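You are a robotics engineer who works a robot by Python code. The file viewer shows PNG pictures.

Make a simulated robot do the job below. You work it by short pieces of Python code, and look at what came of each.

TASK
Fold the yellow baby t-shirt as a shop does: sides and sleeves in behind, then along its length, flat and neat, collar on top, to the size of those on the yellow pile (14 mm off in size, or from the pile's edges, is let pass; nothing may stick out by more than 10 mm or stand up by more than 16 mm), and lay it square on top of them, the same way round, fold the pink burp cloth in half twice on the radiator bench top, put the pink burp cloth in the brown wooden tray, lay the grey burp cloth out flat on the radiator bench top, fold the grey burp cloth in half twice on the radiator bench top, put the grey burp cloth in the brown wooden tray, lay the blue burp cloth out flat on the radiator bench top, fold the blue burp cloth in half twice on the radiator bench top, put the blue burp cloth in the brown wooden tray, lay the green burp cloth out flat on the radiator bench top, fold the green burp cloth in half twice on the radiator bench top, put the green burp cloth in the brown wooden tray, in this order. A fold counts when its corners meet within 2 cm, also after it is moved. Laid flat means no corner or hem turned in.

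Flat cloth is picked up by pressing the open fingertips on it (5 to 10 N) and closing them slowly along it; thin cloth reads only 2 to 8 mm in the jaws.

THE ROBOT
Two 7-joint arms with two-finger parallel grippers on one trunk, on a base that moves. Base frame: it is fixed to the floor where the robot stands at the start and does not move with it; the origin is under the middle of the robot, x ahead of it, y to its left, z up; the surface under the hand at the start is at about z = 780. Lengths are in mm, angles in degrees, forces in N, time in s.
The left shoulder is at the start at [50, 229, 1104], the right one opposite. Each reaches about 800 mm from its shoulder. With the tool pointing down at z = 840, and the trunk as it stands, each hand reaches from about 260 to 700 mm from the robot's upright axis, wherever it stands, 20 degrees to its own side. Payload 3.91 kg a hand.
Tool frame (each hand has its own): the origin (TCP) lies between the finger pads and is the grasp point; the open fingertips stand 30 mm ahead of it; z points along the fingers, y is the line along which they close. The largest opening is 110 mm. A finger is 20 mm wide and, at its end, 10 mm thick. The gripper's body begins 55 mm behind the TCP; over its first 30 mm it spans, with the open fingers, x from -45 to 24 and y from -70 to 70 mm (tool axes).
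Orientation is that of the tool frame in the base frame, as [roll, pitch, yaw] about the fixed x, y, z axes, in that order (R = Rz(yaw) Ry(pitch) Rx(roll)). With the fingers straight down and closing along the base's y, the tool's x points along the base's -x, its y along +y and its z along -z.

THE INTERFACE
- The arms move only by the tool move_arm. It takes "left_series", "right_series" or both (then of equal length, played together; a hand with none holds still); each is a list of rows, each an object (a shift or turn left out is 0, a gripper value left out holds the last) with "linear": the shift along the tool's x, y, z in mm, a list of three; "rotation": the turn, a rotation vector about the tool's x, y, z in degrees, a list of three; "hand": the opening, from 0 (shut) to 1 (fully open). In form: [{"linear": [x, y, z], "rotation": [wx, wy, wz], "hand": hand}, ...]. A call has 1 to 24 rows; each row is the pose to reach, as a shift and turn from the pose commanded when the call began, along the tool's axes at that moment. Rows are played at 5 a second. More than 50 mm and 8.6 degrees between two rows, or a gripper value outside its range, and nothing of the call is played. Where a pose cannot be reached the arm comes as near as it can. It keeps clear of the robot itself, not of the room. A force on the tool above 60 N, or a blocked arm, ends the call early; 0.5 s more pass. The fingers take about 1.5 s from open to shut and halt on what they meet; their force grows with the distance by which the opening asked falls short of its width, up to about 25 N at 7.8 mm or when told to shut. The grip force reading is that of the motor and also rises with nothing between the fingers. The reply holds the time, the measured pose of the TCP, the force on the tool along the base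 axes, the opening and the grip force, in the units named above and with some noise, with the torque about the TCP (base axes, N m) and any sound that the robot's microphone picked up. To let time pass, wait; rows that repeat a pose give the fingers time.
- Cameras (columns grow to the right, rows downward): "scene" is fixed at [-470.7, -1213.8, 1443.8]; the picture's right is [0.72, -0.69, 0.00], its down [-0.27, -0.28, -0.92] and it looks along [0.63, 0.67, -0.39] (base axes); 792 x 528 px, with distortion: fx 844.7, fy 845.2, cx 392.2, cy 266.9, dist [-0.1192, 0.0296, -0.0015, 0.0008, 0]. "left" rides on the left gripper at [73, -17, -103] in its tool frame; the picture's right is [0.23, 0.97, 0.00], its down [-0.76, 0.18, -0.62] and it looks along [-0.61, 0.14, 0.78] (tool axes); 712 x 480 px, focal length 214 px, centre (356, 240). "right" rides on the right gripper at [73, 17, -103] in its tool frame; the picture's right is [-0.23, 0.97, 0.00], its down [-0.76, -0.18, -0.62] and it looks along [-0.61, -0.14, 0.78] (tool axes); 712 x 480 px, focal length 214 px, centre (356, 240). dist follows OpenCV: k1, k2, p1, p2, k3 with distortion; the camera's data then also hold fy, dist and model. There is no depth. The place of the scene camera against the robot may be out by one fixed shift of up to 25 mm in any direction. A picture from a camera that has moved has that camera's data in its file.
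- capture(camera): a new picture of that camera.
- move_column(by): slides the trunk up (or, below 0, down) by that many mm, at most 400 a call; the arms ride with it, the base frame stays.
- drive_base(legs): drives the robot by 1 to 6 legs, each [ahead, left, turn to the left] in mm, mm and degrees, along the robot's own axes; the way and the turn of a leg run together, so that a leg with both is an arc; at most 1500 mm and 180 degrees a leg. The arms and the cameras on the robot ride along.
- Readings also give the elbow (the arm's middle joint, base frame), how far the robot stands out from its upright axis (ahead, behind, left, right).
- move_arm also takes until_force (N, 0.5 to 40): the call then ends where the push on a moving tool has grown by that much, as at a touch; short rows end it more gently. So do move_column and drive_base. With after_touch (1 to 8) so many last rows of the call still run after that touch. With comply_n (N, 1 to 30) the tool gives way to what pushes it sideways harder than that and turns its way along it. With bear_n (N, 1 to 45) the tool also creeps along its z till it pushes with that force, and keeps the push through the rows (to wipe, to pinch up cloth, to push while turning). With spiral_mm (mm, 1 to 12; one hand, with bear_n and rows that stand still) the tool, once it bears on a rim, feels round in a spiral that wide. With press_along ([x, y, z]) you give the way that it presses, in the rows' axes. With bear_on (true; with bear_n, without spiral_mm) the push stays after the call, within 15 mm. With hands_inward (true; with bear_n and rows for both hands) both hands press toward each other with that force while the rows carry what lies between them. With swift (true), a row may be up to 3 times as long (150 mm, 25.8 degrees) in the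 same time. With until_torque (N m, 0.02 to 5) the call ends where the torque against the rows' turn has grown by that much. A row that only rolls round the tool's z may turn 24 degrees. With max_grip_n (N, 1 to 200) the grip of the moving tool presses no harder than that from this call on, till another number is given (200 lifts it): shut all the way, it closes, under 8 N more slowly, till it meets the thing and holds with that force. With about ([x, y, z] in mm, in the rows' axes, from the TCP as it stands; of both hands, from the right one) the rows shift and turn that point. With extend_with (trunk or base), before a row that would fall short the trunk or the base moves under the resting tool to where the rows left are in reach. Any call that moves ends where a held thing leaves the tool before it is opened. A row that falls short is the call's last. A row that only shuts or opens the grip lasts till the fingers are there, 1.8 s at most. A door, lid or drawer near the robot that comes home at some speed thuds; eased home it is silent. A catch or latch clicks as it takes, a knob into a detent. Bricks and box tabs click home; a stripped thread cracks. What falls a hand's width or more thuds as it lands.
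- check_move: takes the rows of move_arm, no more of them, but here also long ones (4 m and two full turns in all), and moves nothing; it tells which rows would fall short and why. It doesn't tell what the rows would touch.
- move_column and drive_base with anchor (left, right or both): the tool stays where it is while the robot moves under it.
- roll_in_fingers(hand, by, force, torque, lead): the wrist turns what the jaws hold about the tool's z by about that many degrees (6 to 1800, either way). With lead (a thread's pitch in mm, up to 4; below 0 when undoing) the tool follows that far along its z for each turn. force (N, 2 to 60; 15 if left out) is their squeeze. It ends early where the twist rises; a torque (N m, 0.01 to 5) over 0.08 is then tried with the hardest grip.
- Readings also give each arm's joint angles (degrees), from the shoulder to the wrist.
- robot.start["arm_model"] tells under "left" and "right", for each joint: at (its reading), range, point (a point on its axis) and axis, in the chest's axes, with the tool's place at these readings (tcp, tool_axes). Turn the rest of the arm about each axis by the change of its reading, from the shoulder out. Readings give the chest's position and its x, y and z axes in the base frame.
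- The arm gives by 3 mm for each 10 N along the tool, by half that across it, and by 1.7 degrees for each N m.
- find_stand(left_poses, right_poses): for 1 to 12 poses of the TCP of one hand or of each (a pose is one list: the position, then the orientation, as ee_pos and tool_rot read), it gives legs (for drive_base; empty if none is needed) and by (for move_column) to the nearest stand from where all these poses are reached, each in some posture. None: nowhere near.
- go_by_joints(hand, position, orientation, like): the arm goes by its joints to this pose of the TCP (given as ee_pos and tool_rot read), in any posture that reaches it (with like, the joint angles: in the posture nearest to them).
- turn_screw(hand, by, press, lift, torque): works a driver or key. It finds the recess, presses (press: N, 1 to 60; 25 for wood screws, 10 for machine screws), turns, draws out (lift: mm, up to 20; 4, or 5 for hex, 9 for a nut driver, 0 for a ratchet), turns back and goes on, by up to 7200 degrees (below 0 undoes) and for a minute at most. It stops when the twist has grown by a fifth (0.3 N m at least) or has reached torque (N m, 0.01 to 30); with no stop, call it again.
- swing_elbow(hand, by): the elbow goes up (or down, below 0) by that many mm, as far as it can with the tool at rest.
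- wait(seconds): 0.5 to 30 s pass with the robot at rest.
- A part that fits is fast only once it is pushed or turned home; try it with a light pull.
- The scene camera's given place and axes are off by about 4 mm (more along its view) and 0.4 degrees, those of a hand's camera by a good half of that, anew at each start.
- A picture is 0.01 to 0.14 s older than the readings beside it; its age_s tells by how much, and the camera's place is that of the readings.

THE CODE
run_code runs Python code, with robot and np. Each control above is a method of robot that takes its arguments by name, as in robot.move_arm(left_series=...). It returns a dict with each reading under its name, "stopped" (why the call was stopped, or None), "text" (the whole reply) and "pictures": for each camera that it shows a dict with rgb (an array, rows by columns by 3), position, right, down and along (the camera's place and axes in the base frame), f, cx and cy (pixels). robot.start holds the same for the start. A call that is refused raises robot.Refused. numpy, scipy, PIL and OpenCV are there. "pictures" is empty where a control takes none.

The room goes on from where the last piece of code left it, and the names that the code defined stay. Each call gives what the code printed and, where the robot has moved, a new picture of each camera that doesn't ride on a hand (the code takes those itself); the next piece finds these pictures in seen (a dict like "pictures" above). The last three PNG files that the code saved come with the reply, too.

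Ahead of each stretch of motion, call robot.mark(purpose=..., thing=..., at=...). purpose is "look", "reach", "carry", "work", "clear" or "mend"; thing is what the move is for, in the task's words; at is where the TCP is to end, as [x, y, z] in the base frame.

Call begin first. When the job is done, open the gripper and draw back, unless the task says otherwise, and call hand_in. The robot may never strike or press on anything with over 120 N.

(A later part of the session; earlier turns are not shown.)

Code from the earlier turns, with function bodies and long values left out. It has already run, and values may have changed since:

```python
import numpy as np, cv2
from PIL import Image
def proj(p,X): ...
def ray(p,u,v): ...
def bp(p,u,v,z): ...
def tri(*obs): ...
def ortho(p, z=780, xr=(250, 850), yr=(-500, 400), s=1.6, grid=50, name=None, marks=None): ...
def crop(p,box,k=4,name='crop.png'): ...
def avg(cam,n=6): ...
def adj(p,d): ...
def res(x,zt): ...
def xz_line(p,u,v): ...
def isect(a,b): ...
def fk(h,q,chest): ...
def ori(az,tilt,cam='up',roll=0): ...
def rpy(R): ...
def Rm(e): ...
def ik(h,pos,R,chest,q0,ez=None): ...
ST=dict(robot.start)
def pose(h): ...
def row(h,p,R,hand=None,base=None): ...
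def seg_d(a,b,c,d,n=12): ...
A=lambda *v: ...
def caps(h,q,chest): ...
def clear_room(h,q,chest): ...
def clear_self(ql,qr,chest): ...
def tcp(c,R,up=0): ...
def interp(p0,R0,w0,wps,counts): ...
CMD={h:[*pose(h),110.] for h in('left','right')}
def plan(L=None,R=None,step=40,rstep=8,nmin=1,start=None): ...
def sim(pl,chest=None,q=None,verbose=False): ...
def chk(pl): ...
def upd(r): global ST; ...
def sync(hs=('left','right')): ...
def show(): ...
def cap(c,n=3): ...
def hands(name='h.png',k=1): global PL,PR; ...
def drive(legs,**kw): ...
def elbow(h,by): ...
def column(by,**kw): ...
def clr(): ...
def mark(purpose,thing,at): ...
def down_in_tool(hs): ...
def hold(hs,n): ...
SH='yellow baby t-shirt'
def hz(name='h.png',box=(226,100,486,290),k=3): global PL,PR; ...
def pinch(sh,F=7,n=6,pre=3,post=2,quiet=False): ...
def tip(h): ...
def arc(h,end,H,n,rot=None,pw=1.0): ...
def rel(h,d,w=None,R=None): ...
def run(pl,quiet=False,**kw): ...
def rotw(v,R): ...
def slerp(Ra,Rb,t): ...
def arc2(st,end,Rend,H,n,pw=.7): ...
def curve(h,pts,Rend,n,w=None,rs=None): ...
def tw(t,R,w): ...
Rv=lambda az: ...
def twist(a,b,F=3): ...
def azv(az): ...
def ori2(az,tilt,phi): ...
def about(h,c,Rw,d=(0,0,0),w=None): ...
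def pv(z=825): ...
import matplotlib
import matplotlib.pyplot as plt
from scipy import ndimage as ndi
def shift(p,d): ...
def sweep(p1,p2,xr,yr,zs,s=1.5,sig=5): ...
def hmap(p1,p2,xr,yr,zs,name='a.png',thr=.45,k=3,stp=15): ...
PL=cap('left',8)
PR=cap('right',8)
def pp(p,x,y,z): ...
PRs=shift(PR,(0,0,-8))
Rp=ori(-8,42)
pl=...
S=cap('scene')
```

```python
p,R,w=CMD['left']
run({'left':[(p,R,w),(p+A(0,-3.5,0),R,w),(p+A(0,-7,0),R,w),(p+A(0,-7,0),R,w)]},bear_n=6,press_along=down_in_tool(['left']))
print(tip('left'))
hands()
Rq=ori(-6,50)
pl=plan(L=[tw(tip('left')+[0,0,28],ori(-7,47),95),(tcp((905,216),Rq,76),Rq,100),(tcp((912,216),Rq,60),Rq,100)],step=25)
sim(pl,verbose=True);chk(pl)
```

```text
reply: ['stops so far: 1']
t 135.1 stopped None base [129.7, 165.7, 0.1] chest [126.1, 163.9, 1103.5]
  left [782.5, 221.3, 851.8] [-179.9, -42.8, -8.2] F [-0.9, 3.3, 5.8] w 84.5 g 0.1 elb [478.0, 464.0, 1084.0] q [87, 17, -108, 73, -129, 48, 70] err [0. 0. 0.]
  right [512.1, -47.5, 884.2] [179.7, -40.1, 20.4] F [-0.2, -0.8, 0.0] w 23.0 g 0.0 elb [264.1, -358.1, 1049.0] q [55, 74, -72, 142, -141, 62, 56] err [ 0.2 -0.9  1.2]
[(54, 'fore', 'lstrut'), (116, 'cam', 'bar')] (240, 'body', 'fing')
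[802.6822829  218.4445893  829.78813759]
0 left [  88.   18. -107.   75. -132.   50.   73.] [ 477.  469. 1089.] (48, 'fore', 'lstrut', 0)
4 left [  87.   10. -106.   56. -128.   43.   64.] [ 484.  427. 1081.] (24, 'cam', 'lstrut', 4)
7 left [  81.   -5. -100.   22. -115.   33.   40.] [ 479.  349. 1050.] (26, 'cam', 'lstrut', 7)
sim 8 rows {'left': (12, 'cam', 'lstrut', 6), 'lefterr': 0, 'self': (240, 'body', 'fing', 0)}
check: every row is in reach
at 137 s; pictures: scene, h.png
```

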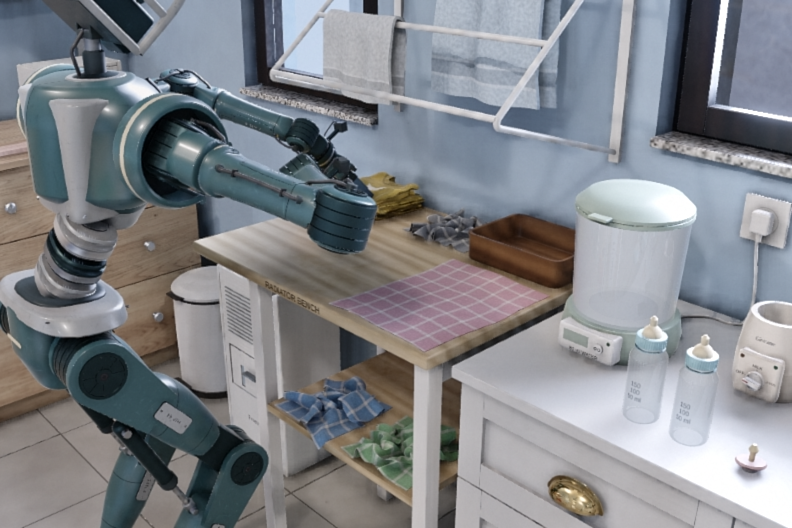

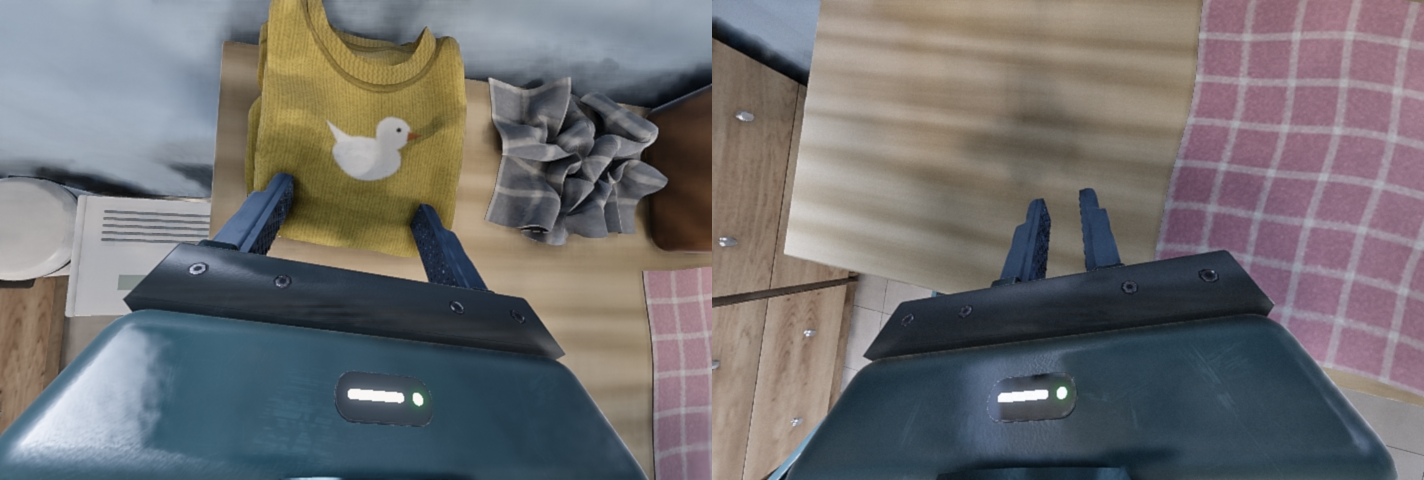

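```python
def go(pl,lim=12,selflim=3,**kw):
    import io,contextlib
    b=io.StringIO()
    with contextlib.redirect_stdout(b): sim(pl);chk(pl)
    t=b.getvalue();w=eval(t[t.index('{'):t.index('}')+1],{'np':np})
    bad=[k for k in pl if w[k][0]<lim]+(['self'] if w['self'][0]<selflim else [])+([] if 'every row is in reach' in t else ['reach'])
    if bad: print(t);raise RuntimeError('not run: %s'%bad)
    print({k:w[k][:3] for k in list(pl)+['self']})
    return run(pl,**kw)
Rq=ori(0,46)
mark('work',SH,tcp((850,219),Rq,45))
go(plan(L=[tw(tip('left')+[3,0,26],ori(-4,44),88),(tcp((848,219),Rq,72),Rq,90),(tcp((850,219),Rq,56),Rq,90)],step=25),quiet=True)
run(plan(L=[(tcp((850,219),Rq,35),Rq,90)],step=5),until_force=6)
print(tip('left'))
hands()
S=cap('scene');crop(S,(320,160,440,230),12,'b.png')
```

```text
{'left': (25, 'fore', 'lstrut'), 'self': (241, 'body', 'fing')}
  reply: ['stops so far: 1']
  reply: ['stops so far: 1', "stopped in row 4 (left hand): the force on the tool changed by as much as was asked; the commanded pose now lies on the row's line, as far along as the tool got"]
t 140.2 stopped stopped in row 4 (left hand): the force on the tool changed by as much as was asked; the commanded pose now lies on the row's line, as far along as the tool got base [129.7, 165.7, 0.1] chest [126.2, 163.6, 1103.4]
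  left [833.5, 217.3, 853.4] [179.7, -46.1, 0.5] F [-0.6, -0.3, 2.9] w 89.5 g 0.6 elb [484.0, 413.0, 1067.0] q [84, 7, -105, 54, -130, 48, 70] err [0. 0. 0.]
  right [512.1, -47.8, 884.0] [179.8, -40.1, 20.4] F [-0.3, -0.8, 0.0] w 23.0 g 0.1 elb [264.1, -358.1, 1049.0] q [55, 74, -72, 142, -141, 62, 56] err [ 0.2 -1.2  1. ]
[(48, 'fore', 'lstrut'), (117, 'cam', 'bar')] (262, 'wrist', 'fing')
[855.11678471 217.33156193 832.5982303 ]
at 140 s; pictures: scene, h.png, b.png
```

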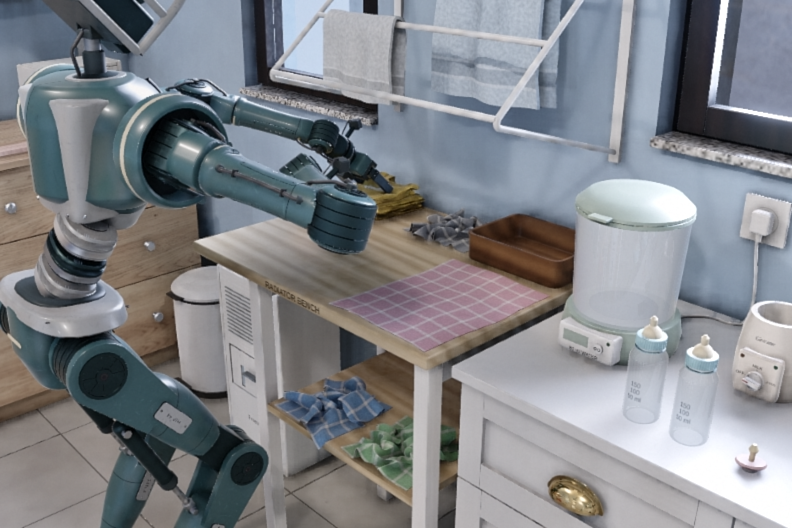

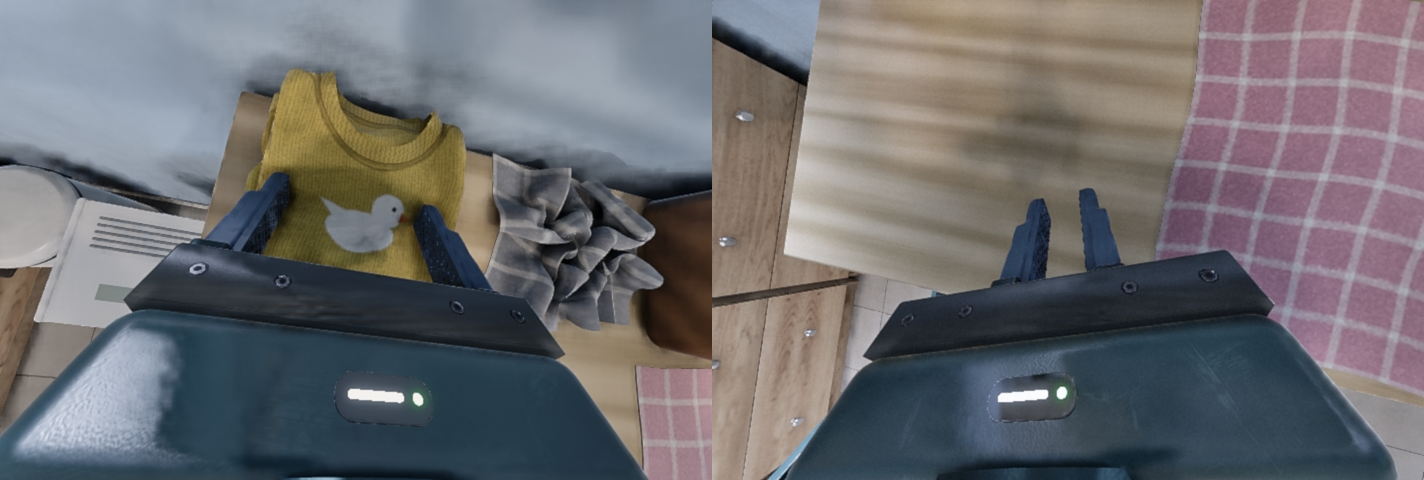

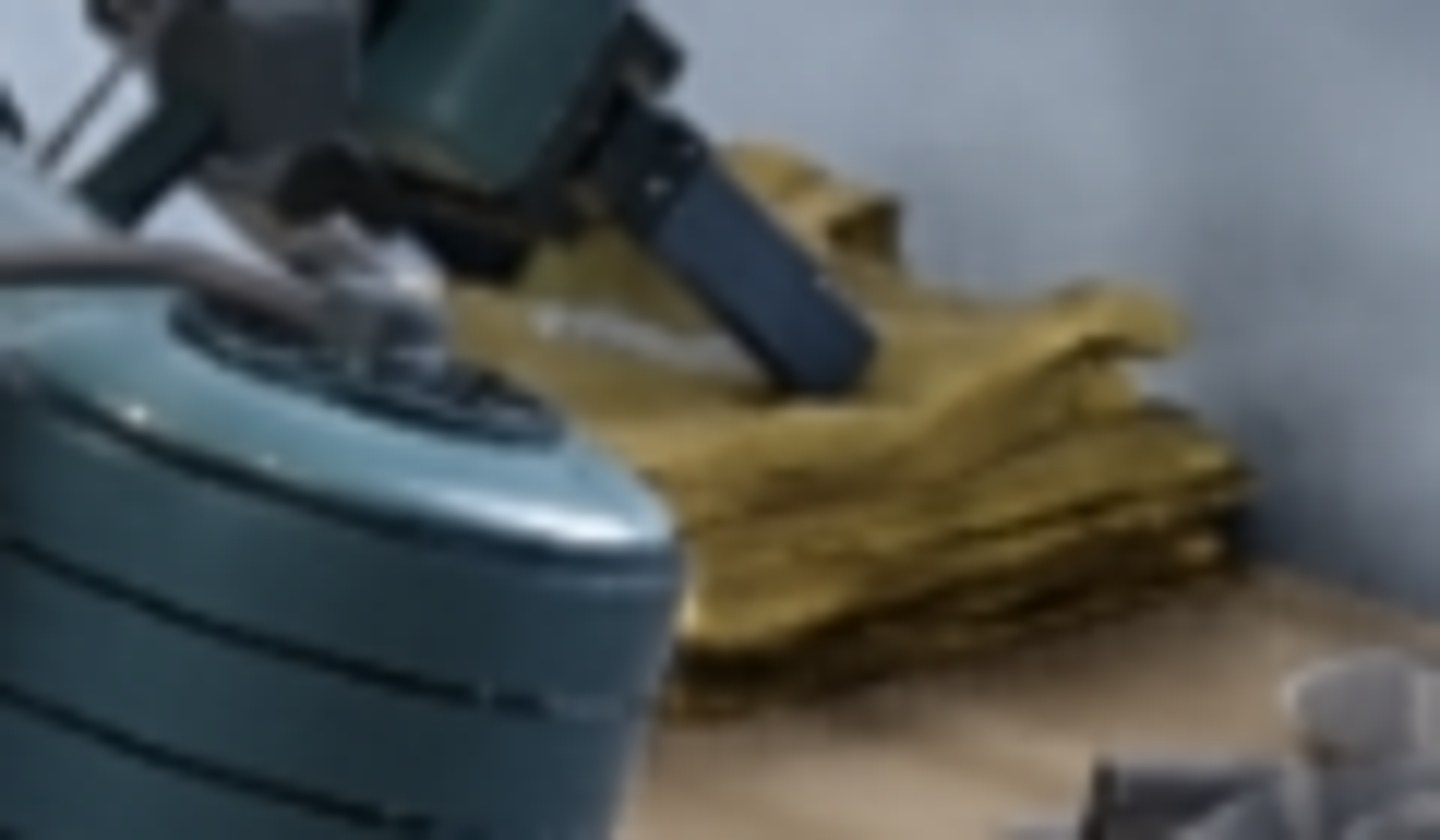

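```python
Rq=ori(4,52)
mark('work',SH,tcp((908,215),Rq,45))
go(plan(L=[tw(tip('left')+[3,0,20],ori(2,49),95),(tcp((900,215),Rq,68),Rq,104),(tcp((907,215),Rq,56),Rq,104)],step=25),quiet=True)
run(plan(L=[(tcp((907,215),Rq,35),Rq,104)],step=5),until_force=6)
print(tip('left'))
mark('clear',SH,tw((740,150,870),ori(-15,45),30)[0])
go(plan(L=[tw(tip('left')+[-6,0,22],Rq,104),tw((830,205,862),ori(0,50),90),tw((740,150,862),ori(-15,45),30)],step=30))
hands()
S=cap('scene');crop(S,(320,160,440,230),12,'b.png')
ortho(PL,z=835,xr=(750,990),yr=(100,330),s=3.6,grid=25,name='a.png');print(PL['position'])
```

```text
{'left': (27, 'cam', 'lstrut'), 'self': (259, 'fore', 'body')}
  reply: ['stops so far: 1']
  reply: ['stops so far: 1', "stopped in row 5 (left hand): the force on the tool changed by as much as was asked; the commanded pose now lies on the row's line, as far along as the tool got"]
t 143.1 stopped stopped in row 5 (left hand): the force on the tool changed by as much as was asked; the commanded pose now lies on the row's line, as far along as the tool got base [129.7, 165.6, 0.1] chest [126.1, 163.6, 1103.4]
  left [889.6, 214.1, 849.6] [-179.7, -52.1, 3.4] F [-1.2, 0.2, 3.2] w 103.5 g 0.1 elb [469.1, 313.9, 1036.0] q [78, -11, -102, 14, -126, 36, 55] err [0. 0. 0.]
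  right [512.0, -47.8, 884.0] [179.8, -40.1, 20.4] F [-0.1, -0.8, 0.1] w 23.0 g 0.0 elb [264.1, -358.1, 1049.0] q [55, 74, -72, 142, -141, 62, 56] err [ 0.1 -1.2  1. ]
[(48, 'cam', 'lstrut'), (117, 'cam', 'bar')] (248, 'fore', 'body')
[913.22121513 215.66071465 831.17169661]
{'left': (29, 'cam', 'lstrut'), 'self': (161, 'body', 'fing')}
  reply: ['stops so far: 1']
t 145.2 stopped None base [129.7, 165.7, 0.1] chest [126.7, 163.6, 1103.4]
  left [719.0, 154.5, 881.9] [179.8, -44.7, -14.6] F [-0.3, 0.0, 0.0] w 30.5 g 0.0 elb [480.9, 456.0, 1099.9] q [90, 15, -106, 87, -134, 55, 78] err [-0.5 -1.  -1.3]
  right [512.6, -47.8, 884.0] [179.8, -40.1, 20.4] F [-0.3, -0.9, 0.0] w 23.0 g 0.0 elb [264.1, -358.1, 1049.0] q [55, 74, -72, 142, -141, 62, 56] err [ 0.7 -1.2  1. ]
[(38, 'fore', 'lstrut'), (116, 'cam', 'bar')] (159, 'body', 'fing')
[ 704.1  176.8 1006.3]
at 145 s; pictures: scene, h.png, b.png, a.png
```

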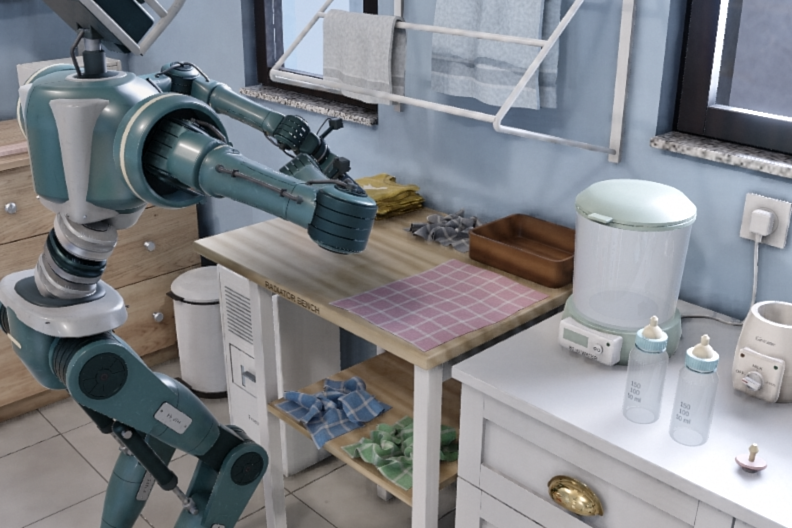

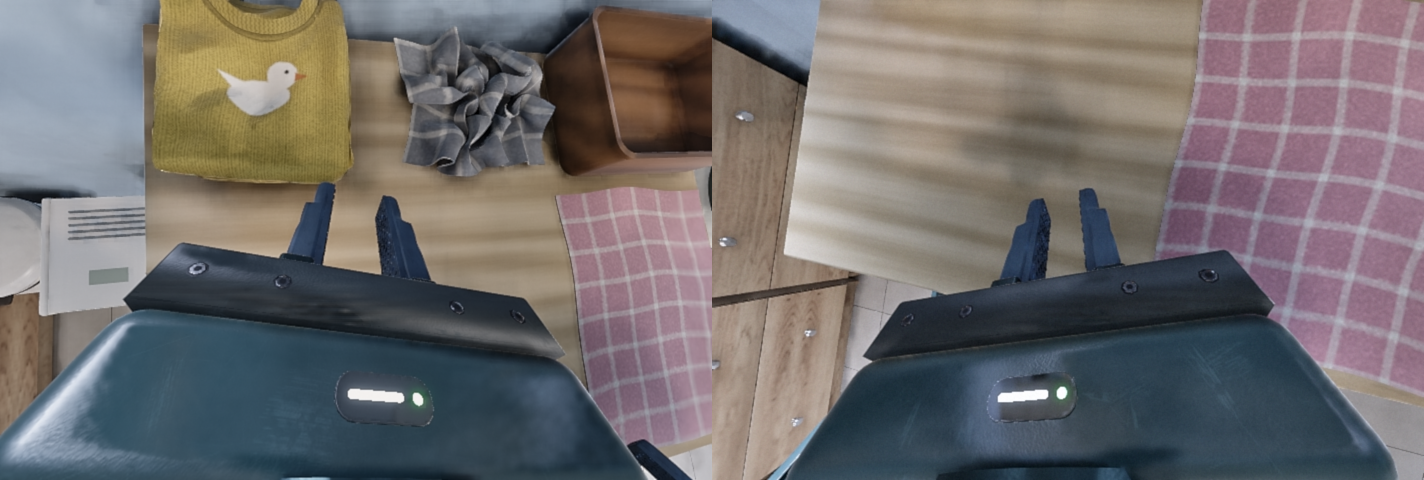

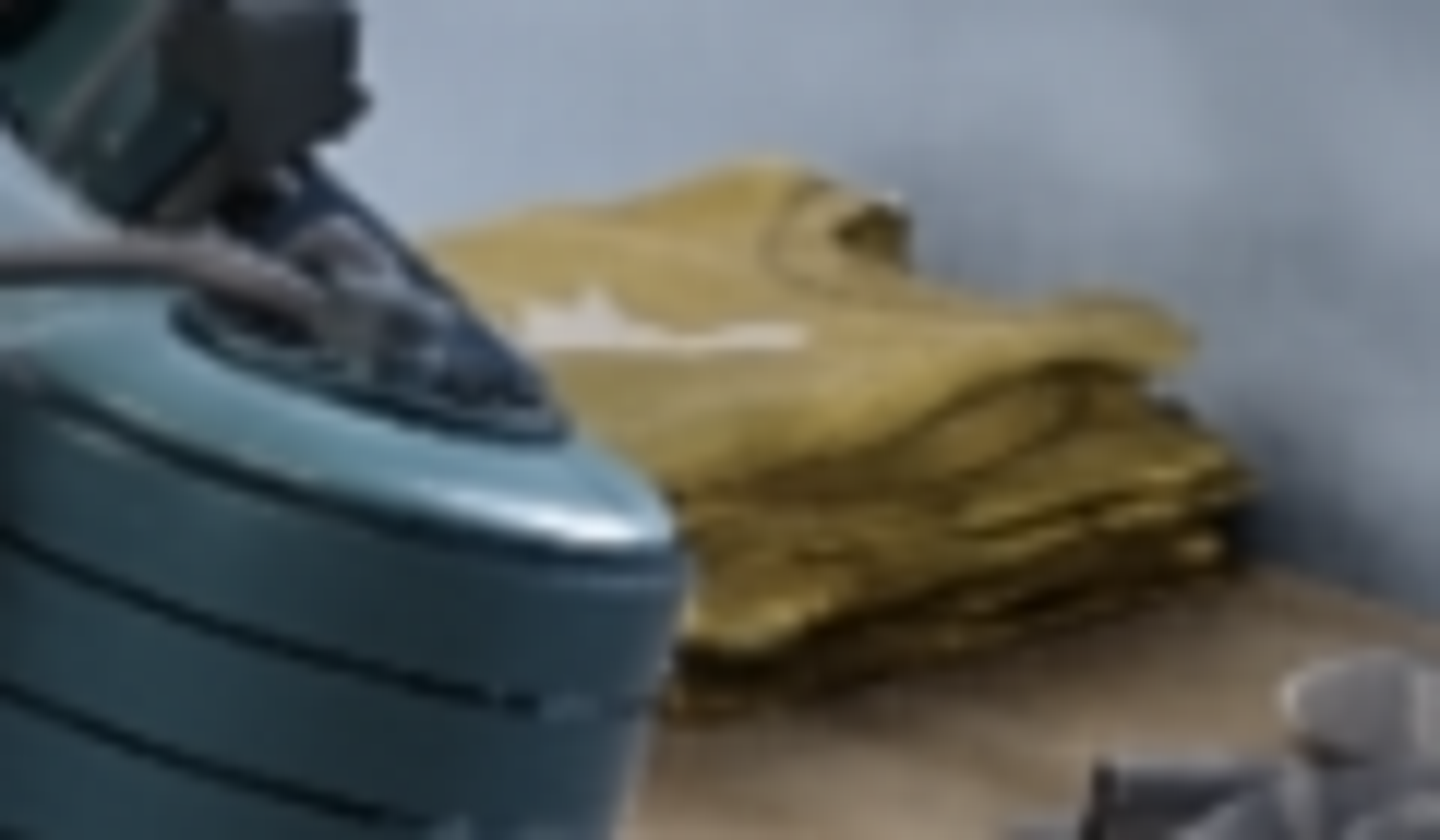

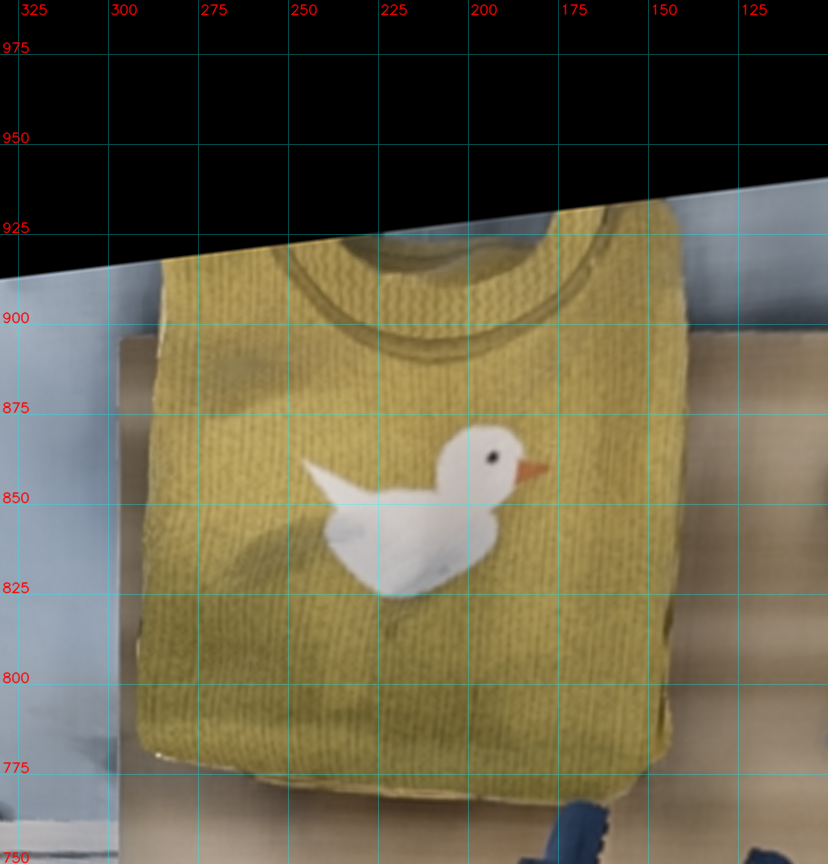

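```python
PK='pink burp cloth'
def drive_ok(d):
    ch=np.array(ST['chest position']);m=min(min(clear_room(h,np.array(ST[h+'_joint angles']),ch+A(d[0],d[1],0)*t) for h in('left','right')) for t in np.linspace(0,1,12));print('drive clearance',m);assert m[0]>12
mark('reach',PK,(735,-135,850))
drive_ok((-57,-254));drive([[-57,-254,0]])
Rl=ori(0,38);Rr=ori(0,30)
go(plan(L=[(tcp((742,-136),Rl,60),Rl,24)],R=[(tcp((441,-128),Rr,60),Rr,24)],step=35))
hands()
S=cap('scene');crop(S,(320,160,440,230),12,'b.png')
a=ortho(PL,z=779,xr=(640,840),yr=(-260,-30),s=3.2,grid=25)
b=ortho(PR,z=786,xr=(380,580),yr=(-260,-30),s=3.2,grid=25)
Image.fromarray(np.hstack([a,b])).save('a.png')
```

```text
drive clearance (36, 'fore', 'lstrut')
t 148.2 stopped None base [70.1, -87.0, -0.1] chest [70.2, -89.4, 1103.3]
  left [662.9, -97.7, 882.1] [179.8, -44.7, -14.6] F [-0.3, 0.0, -0.1] w 30.5 g 0.0 elb [424.2, 204.1, 1101.0] q [91, 15, -106, 87, -134, 55, 78] err [0. 0. 0.]
  right [456.1, -301.0, 883.9] [179.8, -40.1, 20.4] F [-0.3, -0.8, -0.1] w 23.0 g 0.0 elb [207.0, -611.1, 1048.9] q [55, 74, -72, 142, -141, 62, 56] err [0. 0. 0.]
{'left': (49, 'fore', 'bar'), 'right': (153, 'cam', 'bar'), 'self': (69, 'fore', 'cam')}
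  reply: ['stops so far: 1']
t 149.8 stopped None base [70.0, -87.2, -0.1] chest [70.2, -89.5, 1103.1]
  left [729.7, -136.1, 869.1] [-179.9, -37.9, 0.0] F [-0.8, -0.2, 0.1] w 24.5 g 0.1 elb [425.9, 91.8, 1078.1] q [86, -5, -102, 49, -120, 59, 68] err [-0.1 -0.1 -0.5]
  right [432.8, -128.0, 871.5] [179.7, -30.0, 0.2] F [0.0, -0.6, 0.3] w 23.0 g 0.1 elb [392.1, -420.0, 991.1] q [67, 23, -85, 129, -139, 106, 97] err [-0.1  0.   0.5]
[(49, 'fore', 'bar'), (161, 'elbow', 'steril')] (68, 'fore', 'cam')
at 150 s; pictures: scene, h.png, b.png, a.png
```

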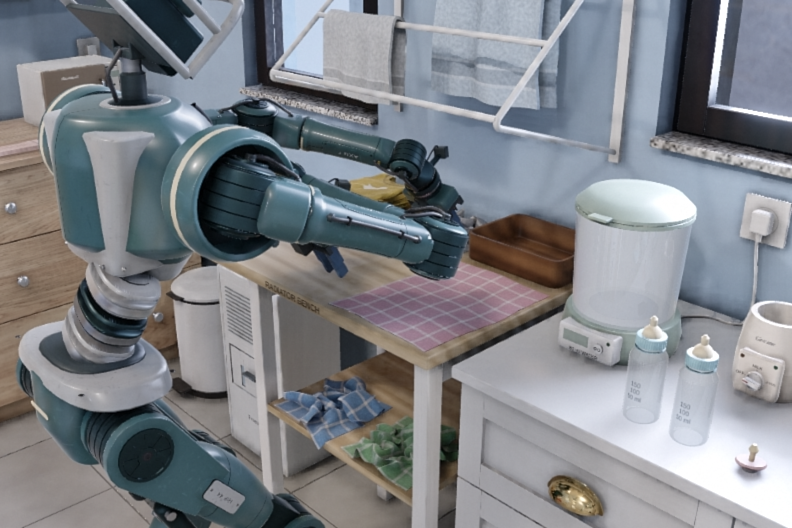

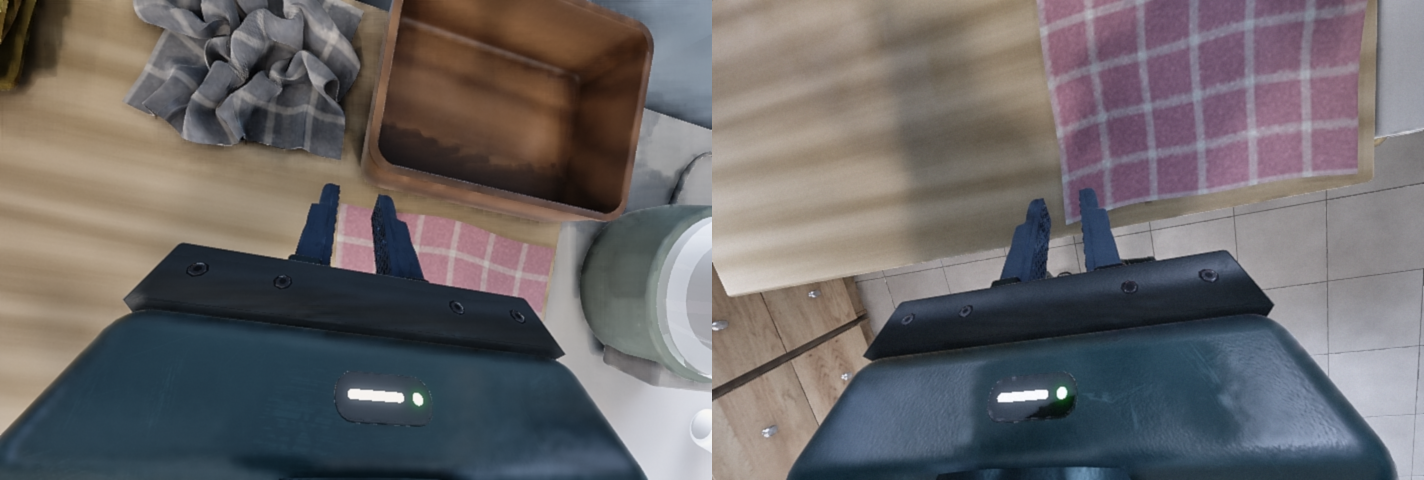

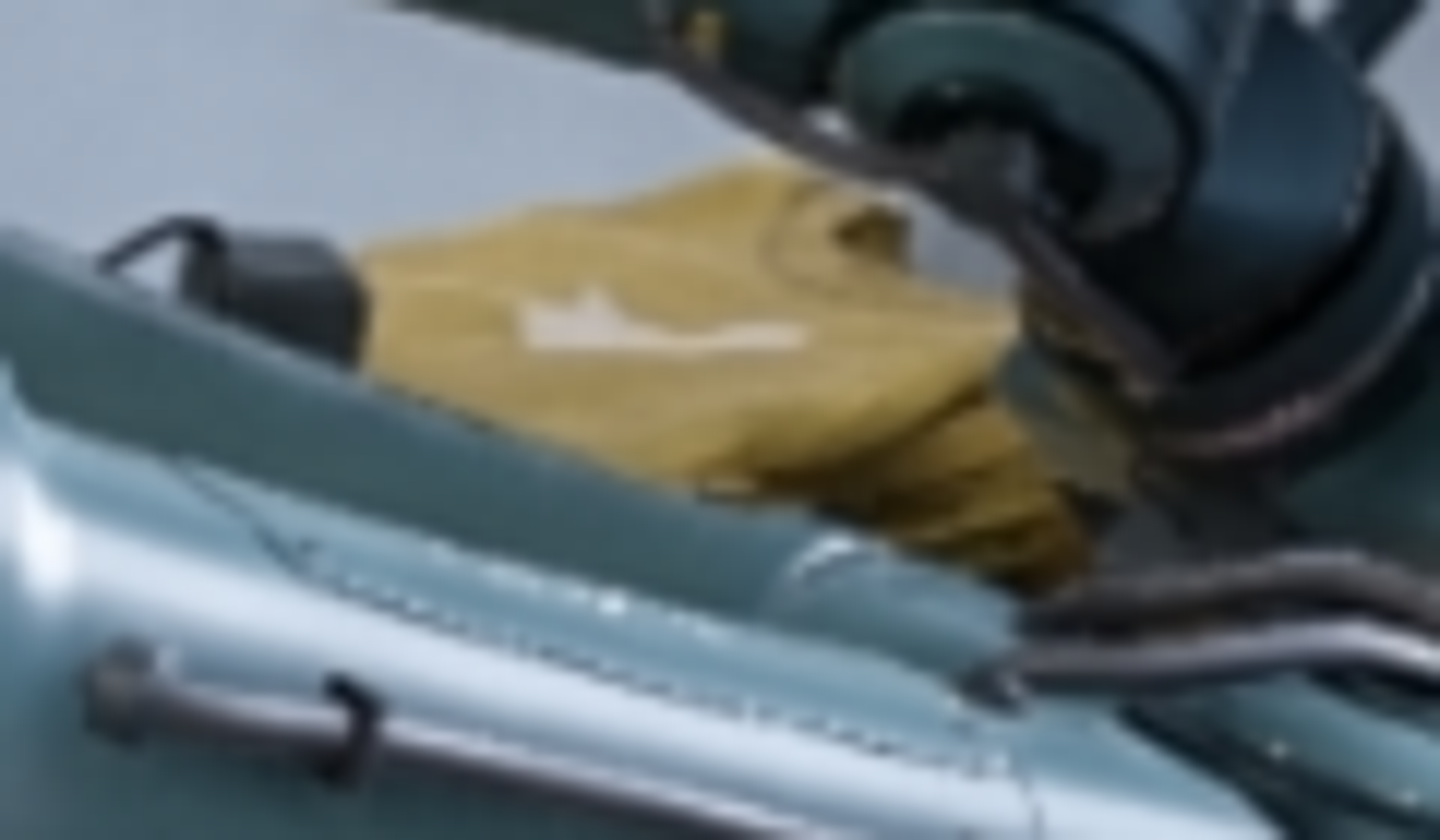

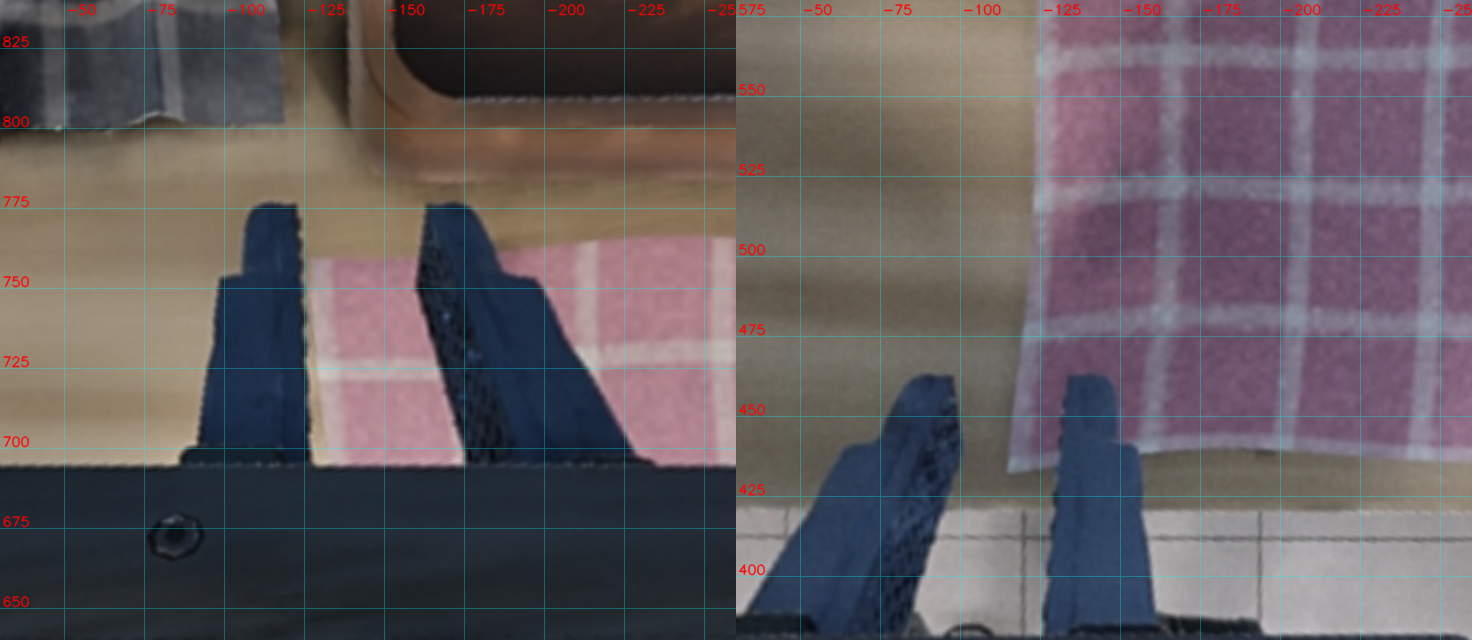

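```python
PL4=PL
mark('reach',PK,tcp((745,-136),Rl))
run(plan(L=[(tcp((745,-136),Rl,2),Rl,24)],R=[(tcp((446,-126),Rr,8),Rr,24)],step=20),quiet=True)
mark('work',PK,tcp((745,-146),Rl))
r=pinch({'left':(0,-11,0),'right':(0,-11,0)},pre=4)
hz(box=(226,100,486,290))
for nm,uv in dict(rim_nl=(380,157),rim_nr=(615,215),rim_fr=(652,32),floor_fr=(578,78),floor_fl=(400,35)).items(): print(nm,bp(PL4,*uv,834 if 'rim' in nm else 786).round())
```

```text
reply: ['stops so far: 1']
  reply: ['stops so far: 1']
t 158.4 stopped None base [70.0, -87.2, -0.1] chest [69.0, -89.1, 1102.8]
  left [733.3, -147.3, 806.0] [179.9, -38.4, -0.2] F [-2.5, 1.5, 8.9] w 2.0 g 12.6 elb [413.1, 58.1, 1038.0] q [78, -12, -105, 36, -123, 52, 66] err [0. 0. 0.]
  right [436.7, -136.5, 814.4] [179.7, -30.5, 0.2] F [1.2, -1.0, 5.8] w 0.0 g 0.9 elb [389.0, -432.9, 996.9] q [69, 25, -98, 126, -145, 95, 102] err [0. 0. 0.]
[(103, 'fore', 'bar'), (161, 'elbow', 'steril')] (58, 'fore', 'cam')
left contact z 777.5
right contact z 784.5
rim_nl [ 791. -148.  834.]
rim_nr [ 790. -372.  834.]
rim_fr [ 961. -376.  834.]
floor_fr [ 950. -364.  786.]
floor_fl [ 933. -155.  786.]
at 158 s; pictures: scene, h.png
```

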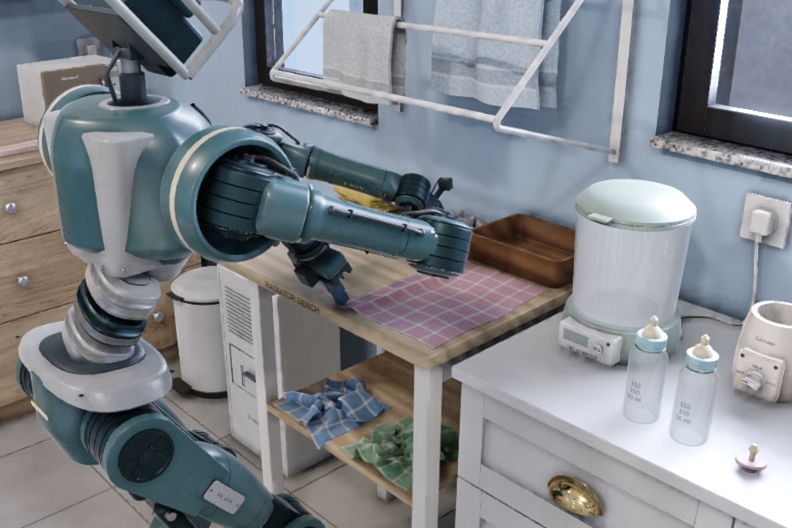

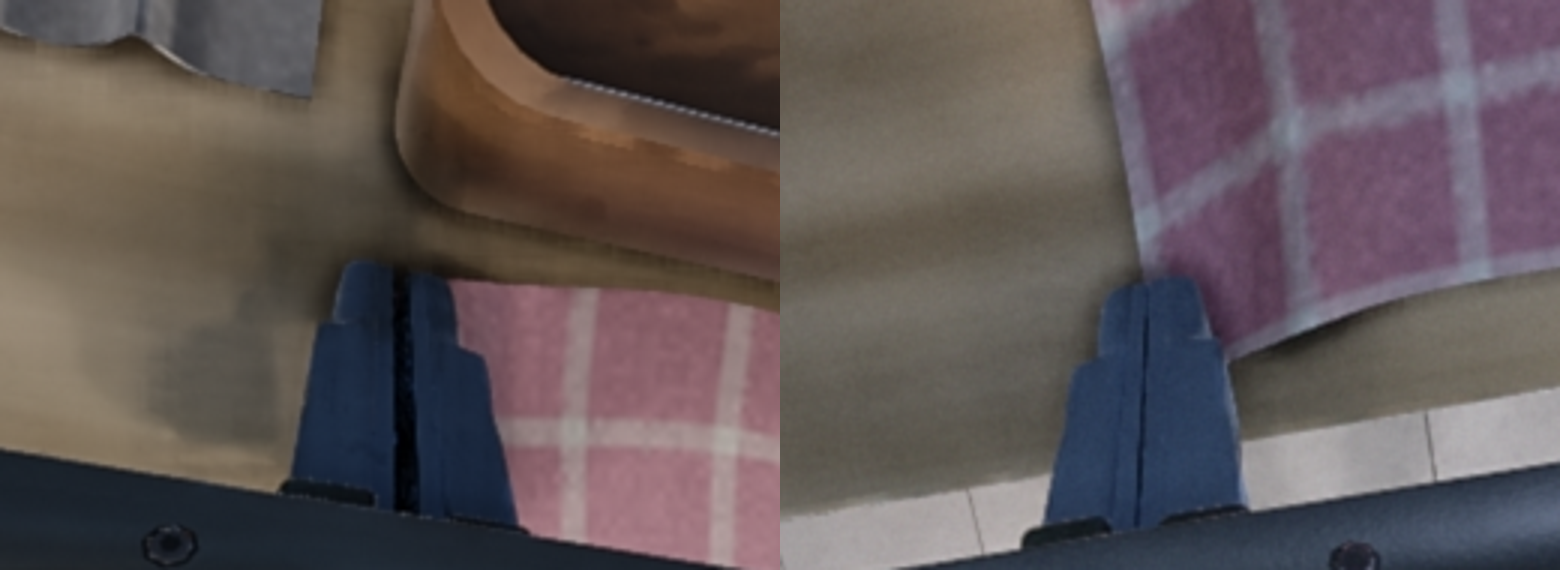

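```python
mark('mend',PK,CMD['right'][0]+[0,0,12])
run(plan(R=[rel('right',(0,0,8),0,Rr),rel('right',(0,-4,14),26,Rr)],nmin=2))
hz(box=(226,100,486,290))
ortho(PR,z=786,xr=(400,520),yr=(-220,-80),s=6,grid=25,name='a.png')
```

```text
reply: ['stops so far: 1']
t 159.9 stopped None base [70.0, -87.3, -0.1] chest [69.3, -89.1, 1102.7]
  left [733.5, -147.5, 806.0] [179.8, -38.4, -0.2] F [-2.0, 1.0, 8.5] w 2.0 g 13.4 elb [413.1, 58.1, 1038.0] q [78, -12, -105, 37, -123, 52, 66] err [ 0.2 -0.2  0. ]
  right [437.3, -141.3, 825.6] [-179.6, -29.3, -0.1] F [-0.1, -0.6, 0.0] w 26.0 g 0.1 elb [388.1, -440.0, 1002.1] q [70, 27, -96, 127, -142, 95, 101] err [0. 0. 0.]
[(103, 'fore', 'bar'), (161, 'elbow', 'steril')] (56, 'fore', 'cam')
at 160 s; pictures: scene, h.png, a.png
```

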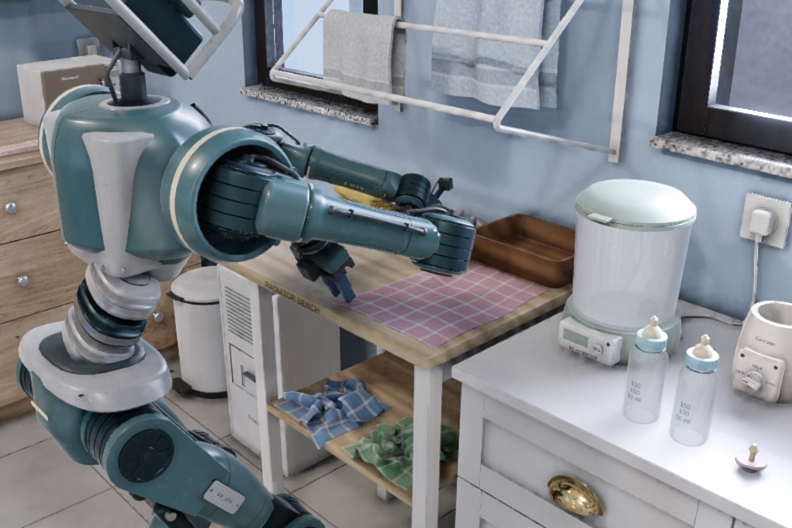

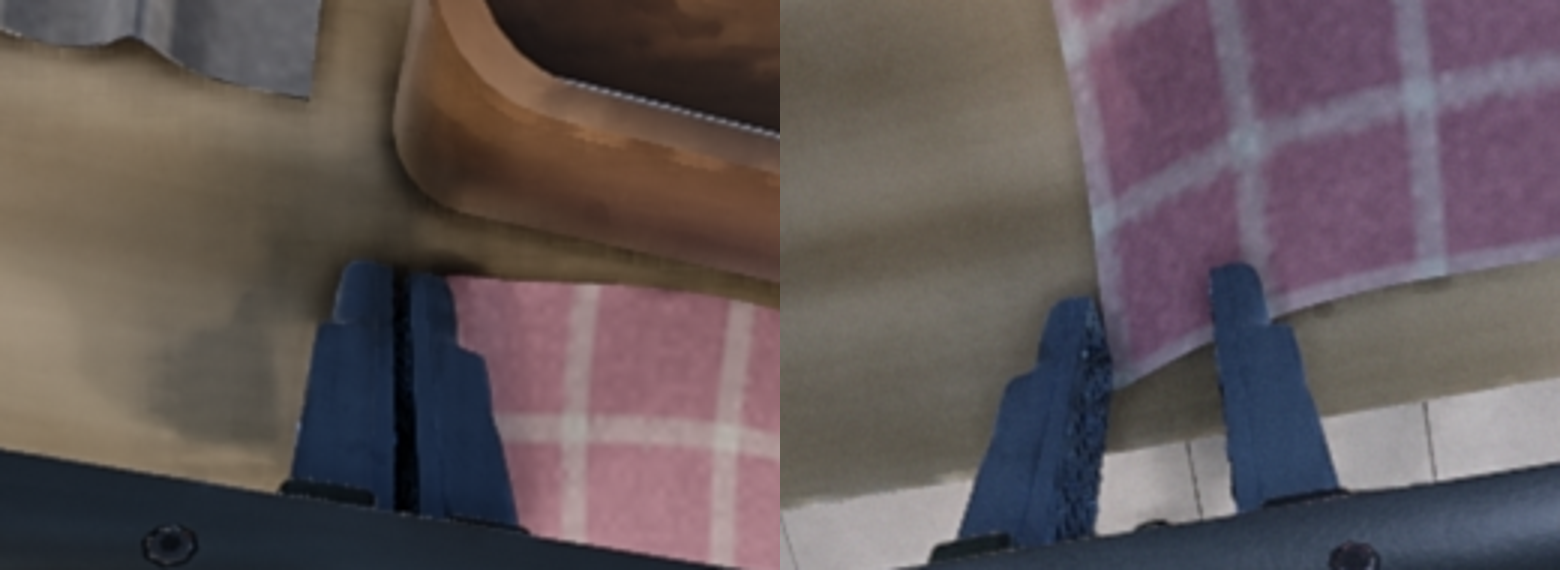

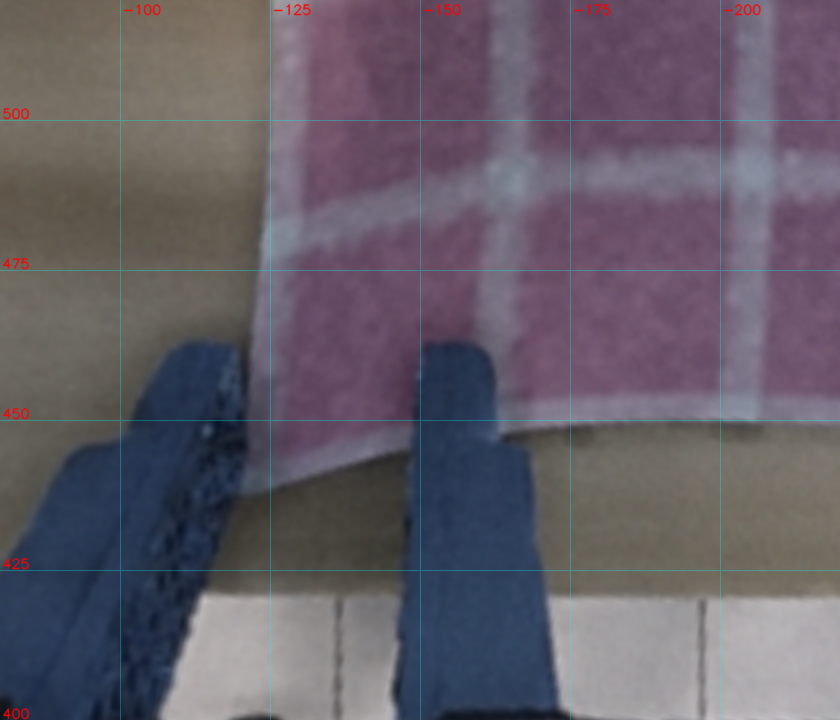

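```python
mark('mend',PK,tcp((462,-140),Rr))
run(plan(R=[(tcp((462,-140),Rr,7),Rr,26)],step=12),quiet=True)
r=pinch({'right':(0,-12,0)},pre=3)
hz(box=(226,100,486,290))
```

```text
reply: ['stops so far: 1']
  reply: ['stops so far: 1']
t 167.9 stopped None base [70.0, -87.2, -0.1] chest [69.1, -89.0, 1102.7]
  left [733.5, -147.4, 806.0] [179.8, -38.5, -0.1] F [-1.7, 0.7, 7.9] w 2.0 g 12.7 elb [413.1, 58.1, 1038.0] q [78, -12, -105, 36, -123, 52, 66] err [ 0.2 -0.1  0. ]
  right [453.9, -150.9, 814.4] [-179.9, -30.7, -0.1] F [0.3, 0.9, 7.2] w 0.0 g 6.7 elb [383.0, -450.1, 1001.0] q [69, 29, -97, 125, -145, 92, 99] err [0. 0. 0.]
[(103, 'fore', 'bar'), (163, 'elbow', 'steril')] (55, 'fore', 'cam')
right contact z 784.5
at 168 s; pictures: scene, h.png
```

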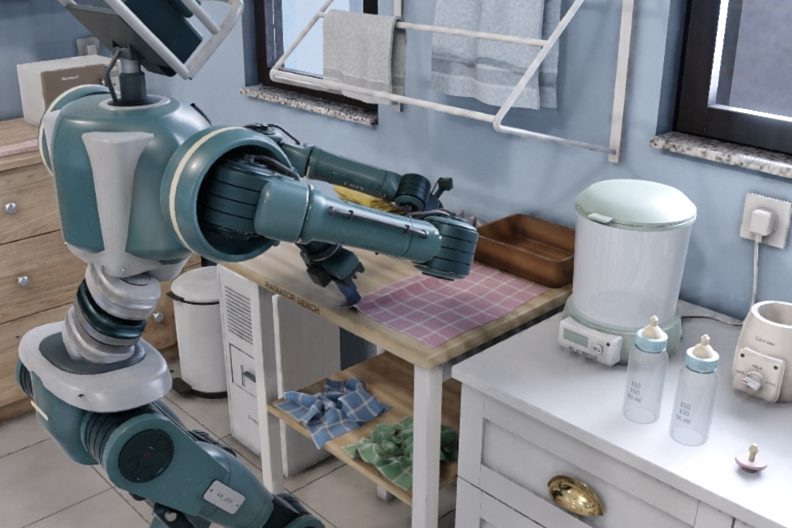

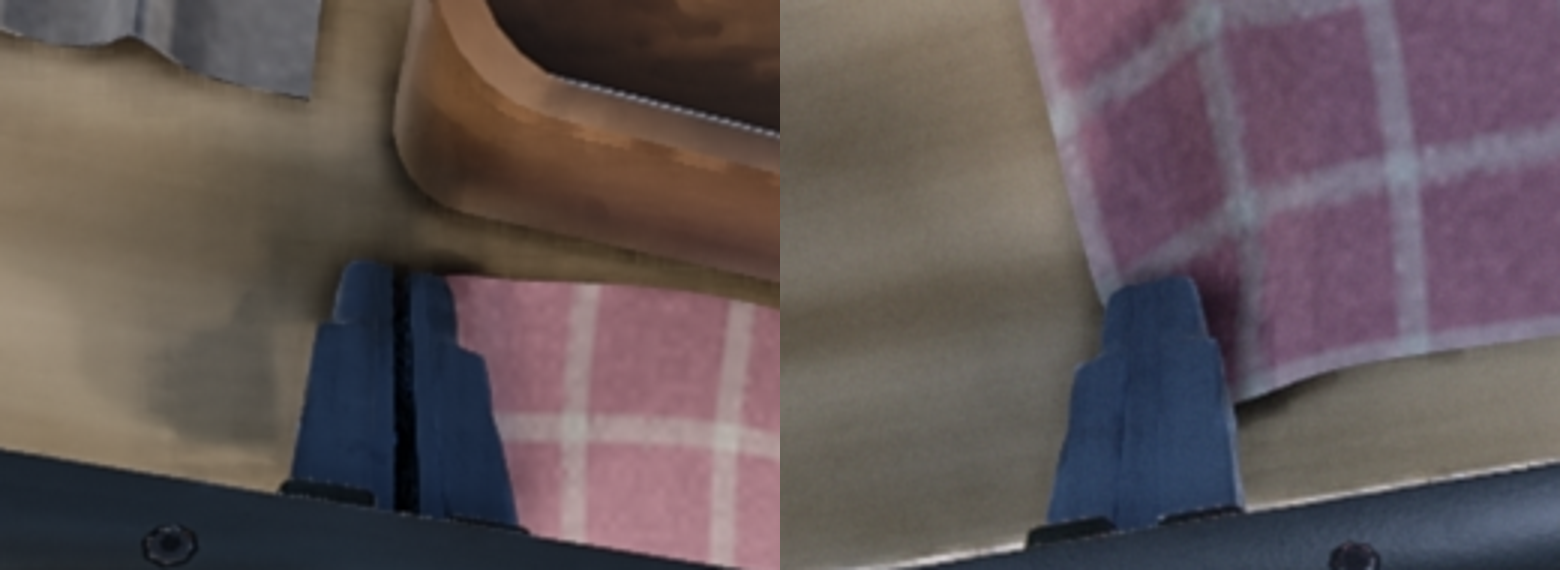

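```python
Rr=ori2(0,30,1.0)
mark('mend',PK,tcp((462,-142),Rr))
run(plan(R=[rel('right',(0,0,8),0,Rr),(tcp((462,-143),Rr,12),Rr,28)],nmin=2),quiet=True)
T0=np.array(ST['right_wrist_torque']);F0=np.array(ST['right_ft_force']);print(T0,F0)
hz(box=(226,100,486,290))
ortho(PR,z=786,xr=(400,520),yr=(-220,-80),s=6,grid=25,name='a.png')
```

```text
reply: ['stops so far: 1']
[0.08 0.   0.04] [ 0.  -0.6  0.1]
at 169 s; pictures: scene, h.png, a.png
```

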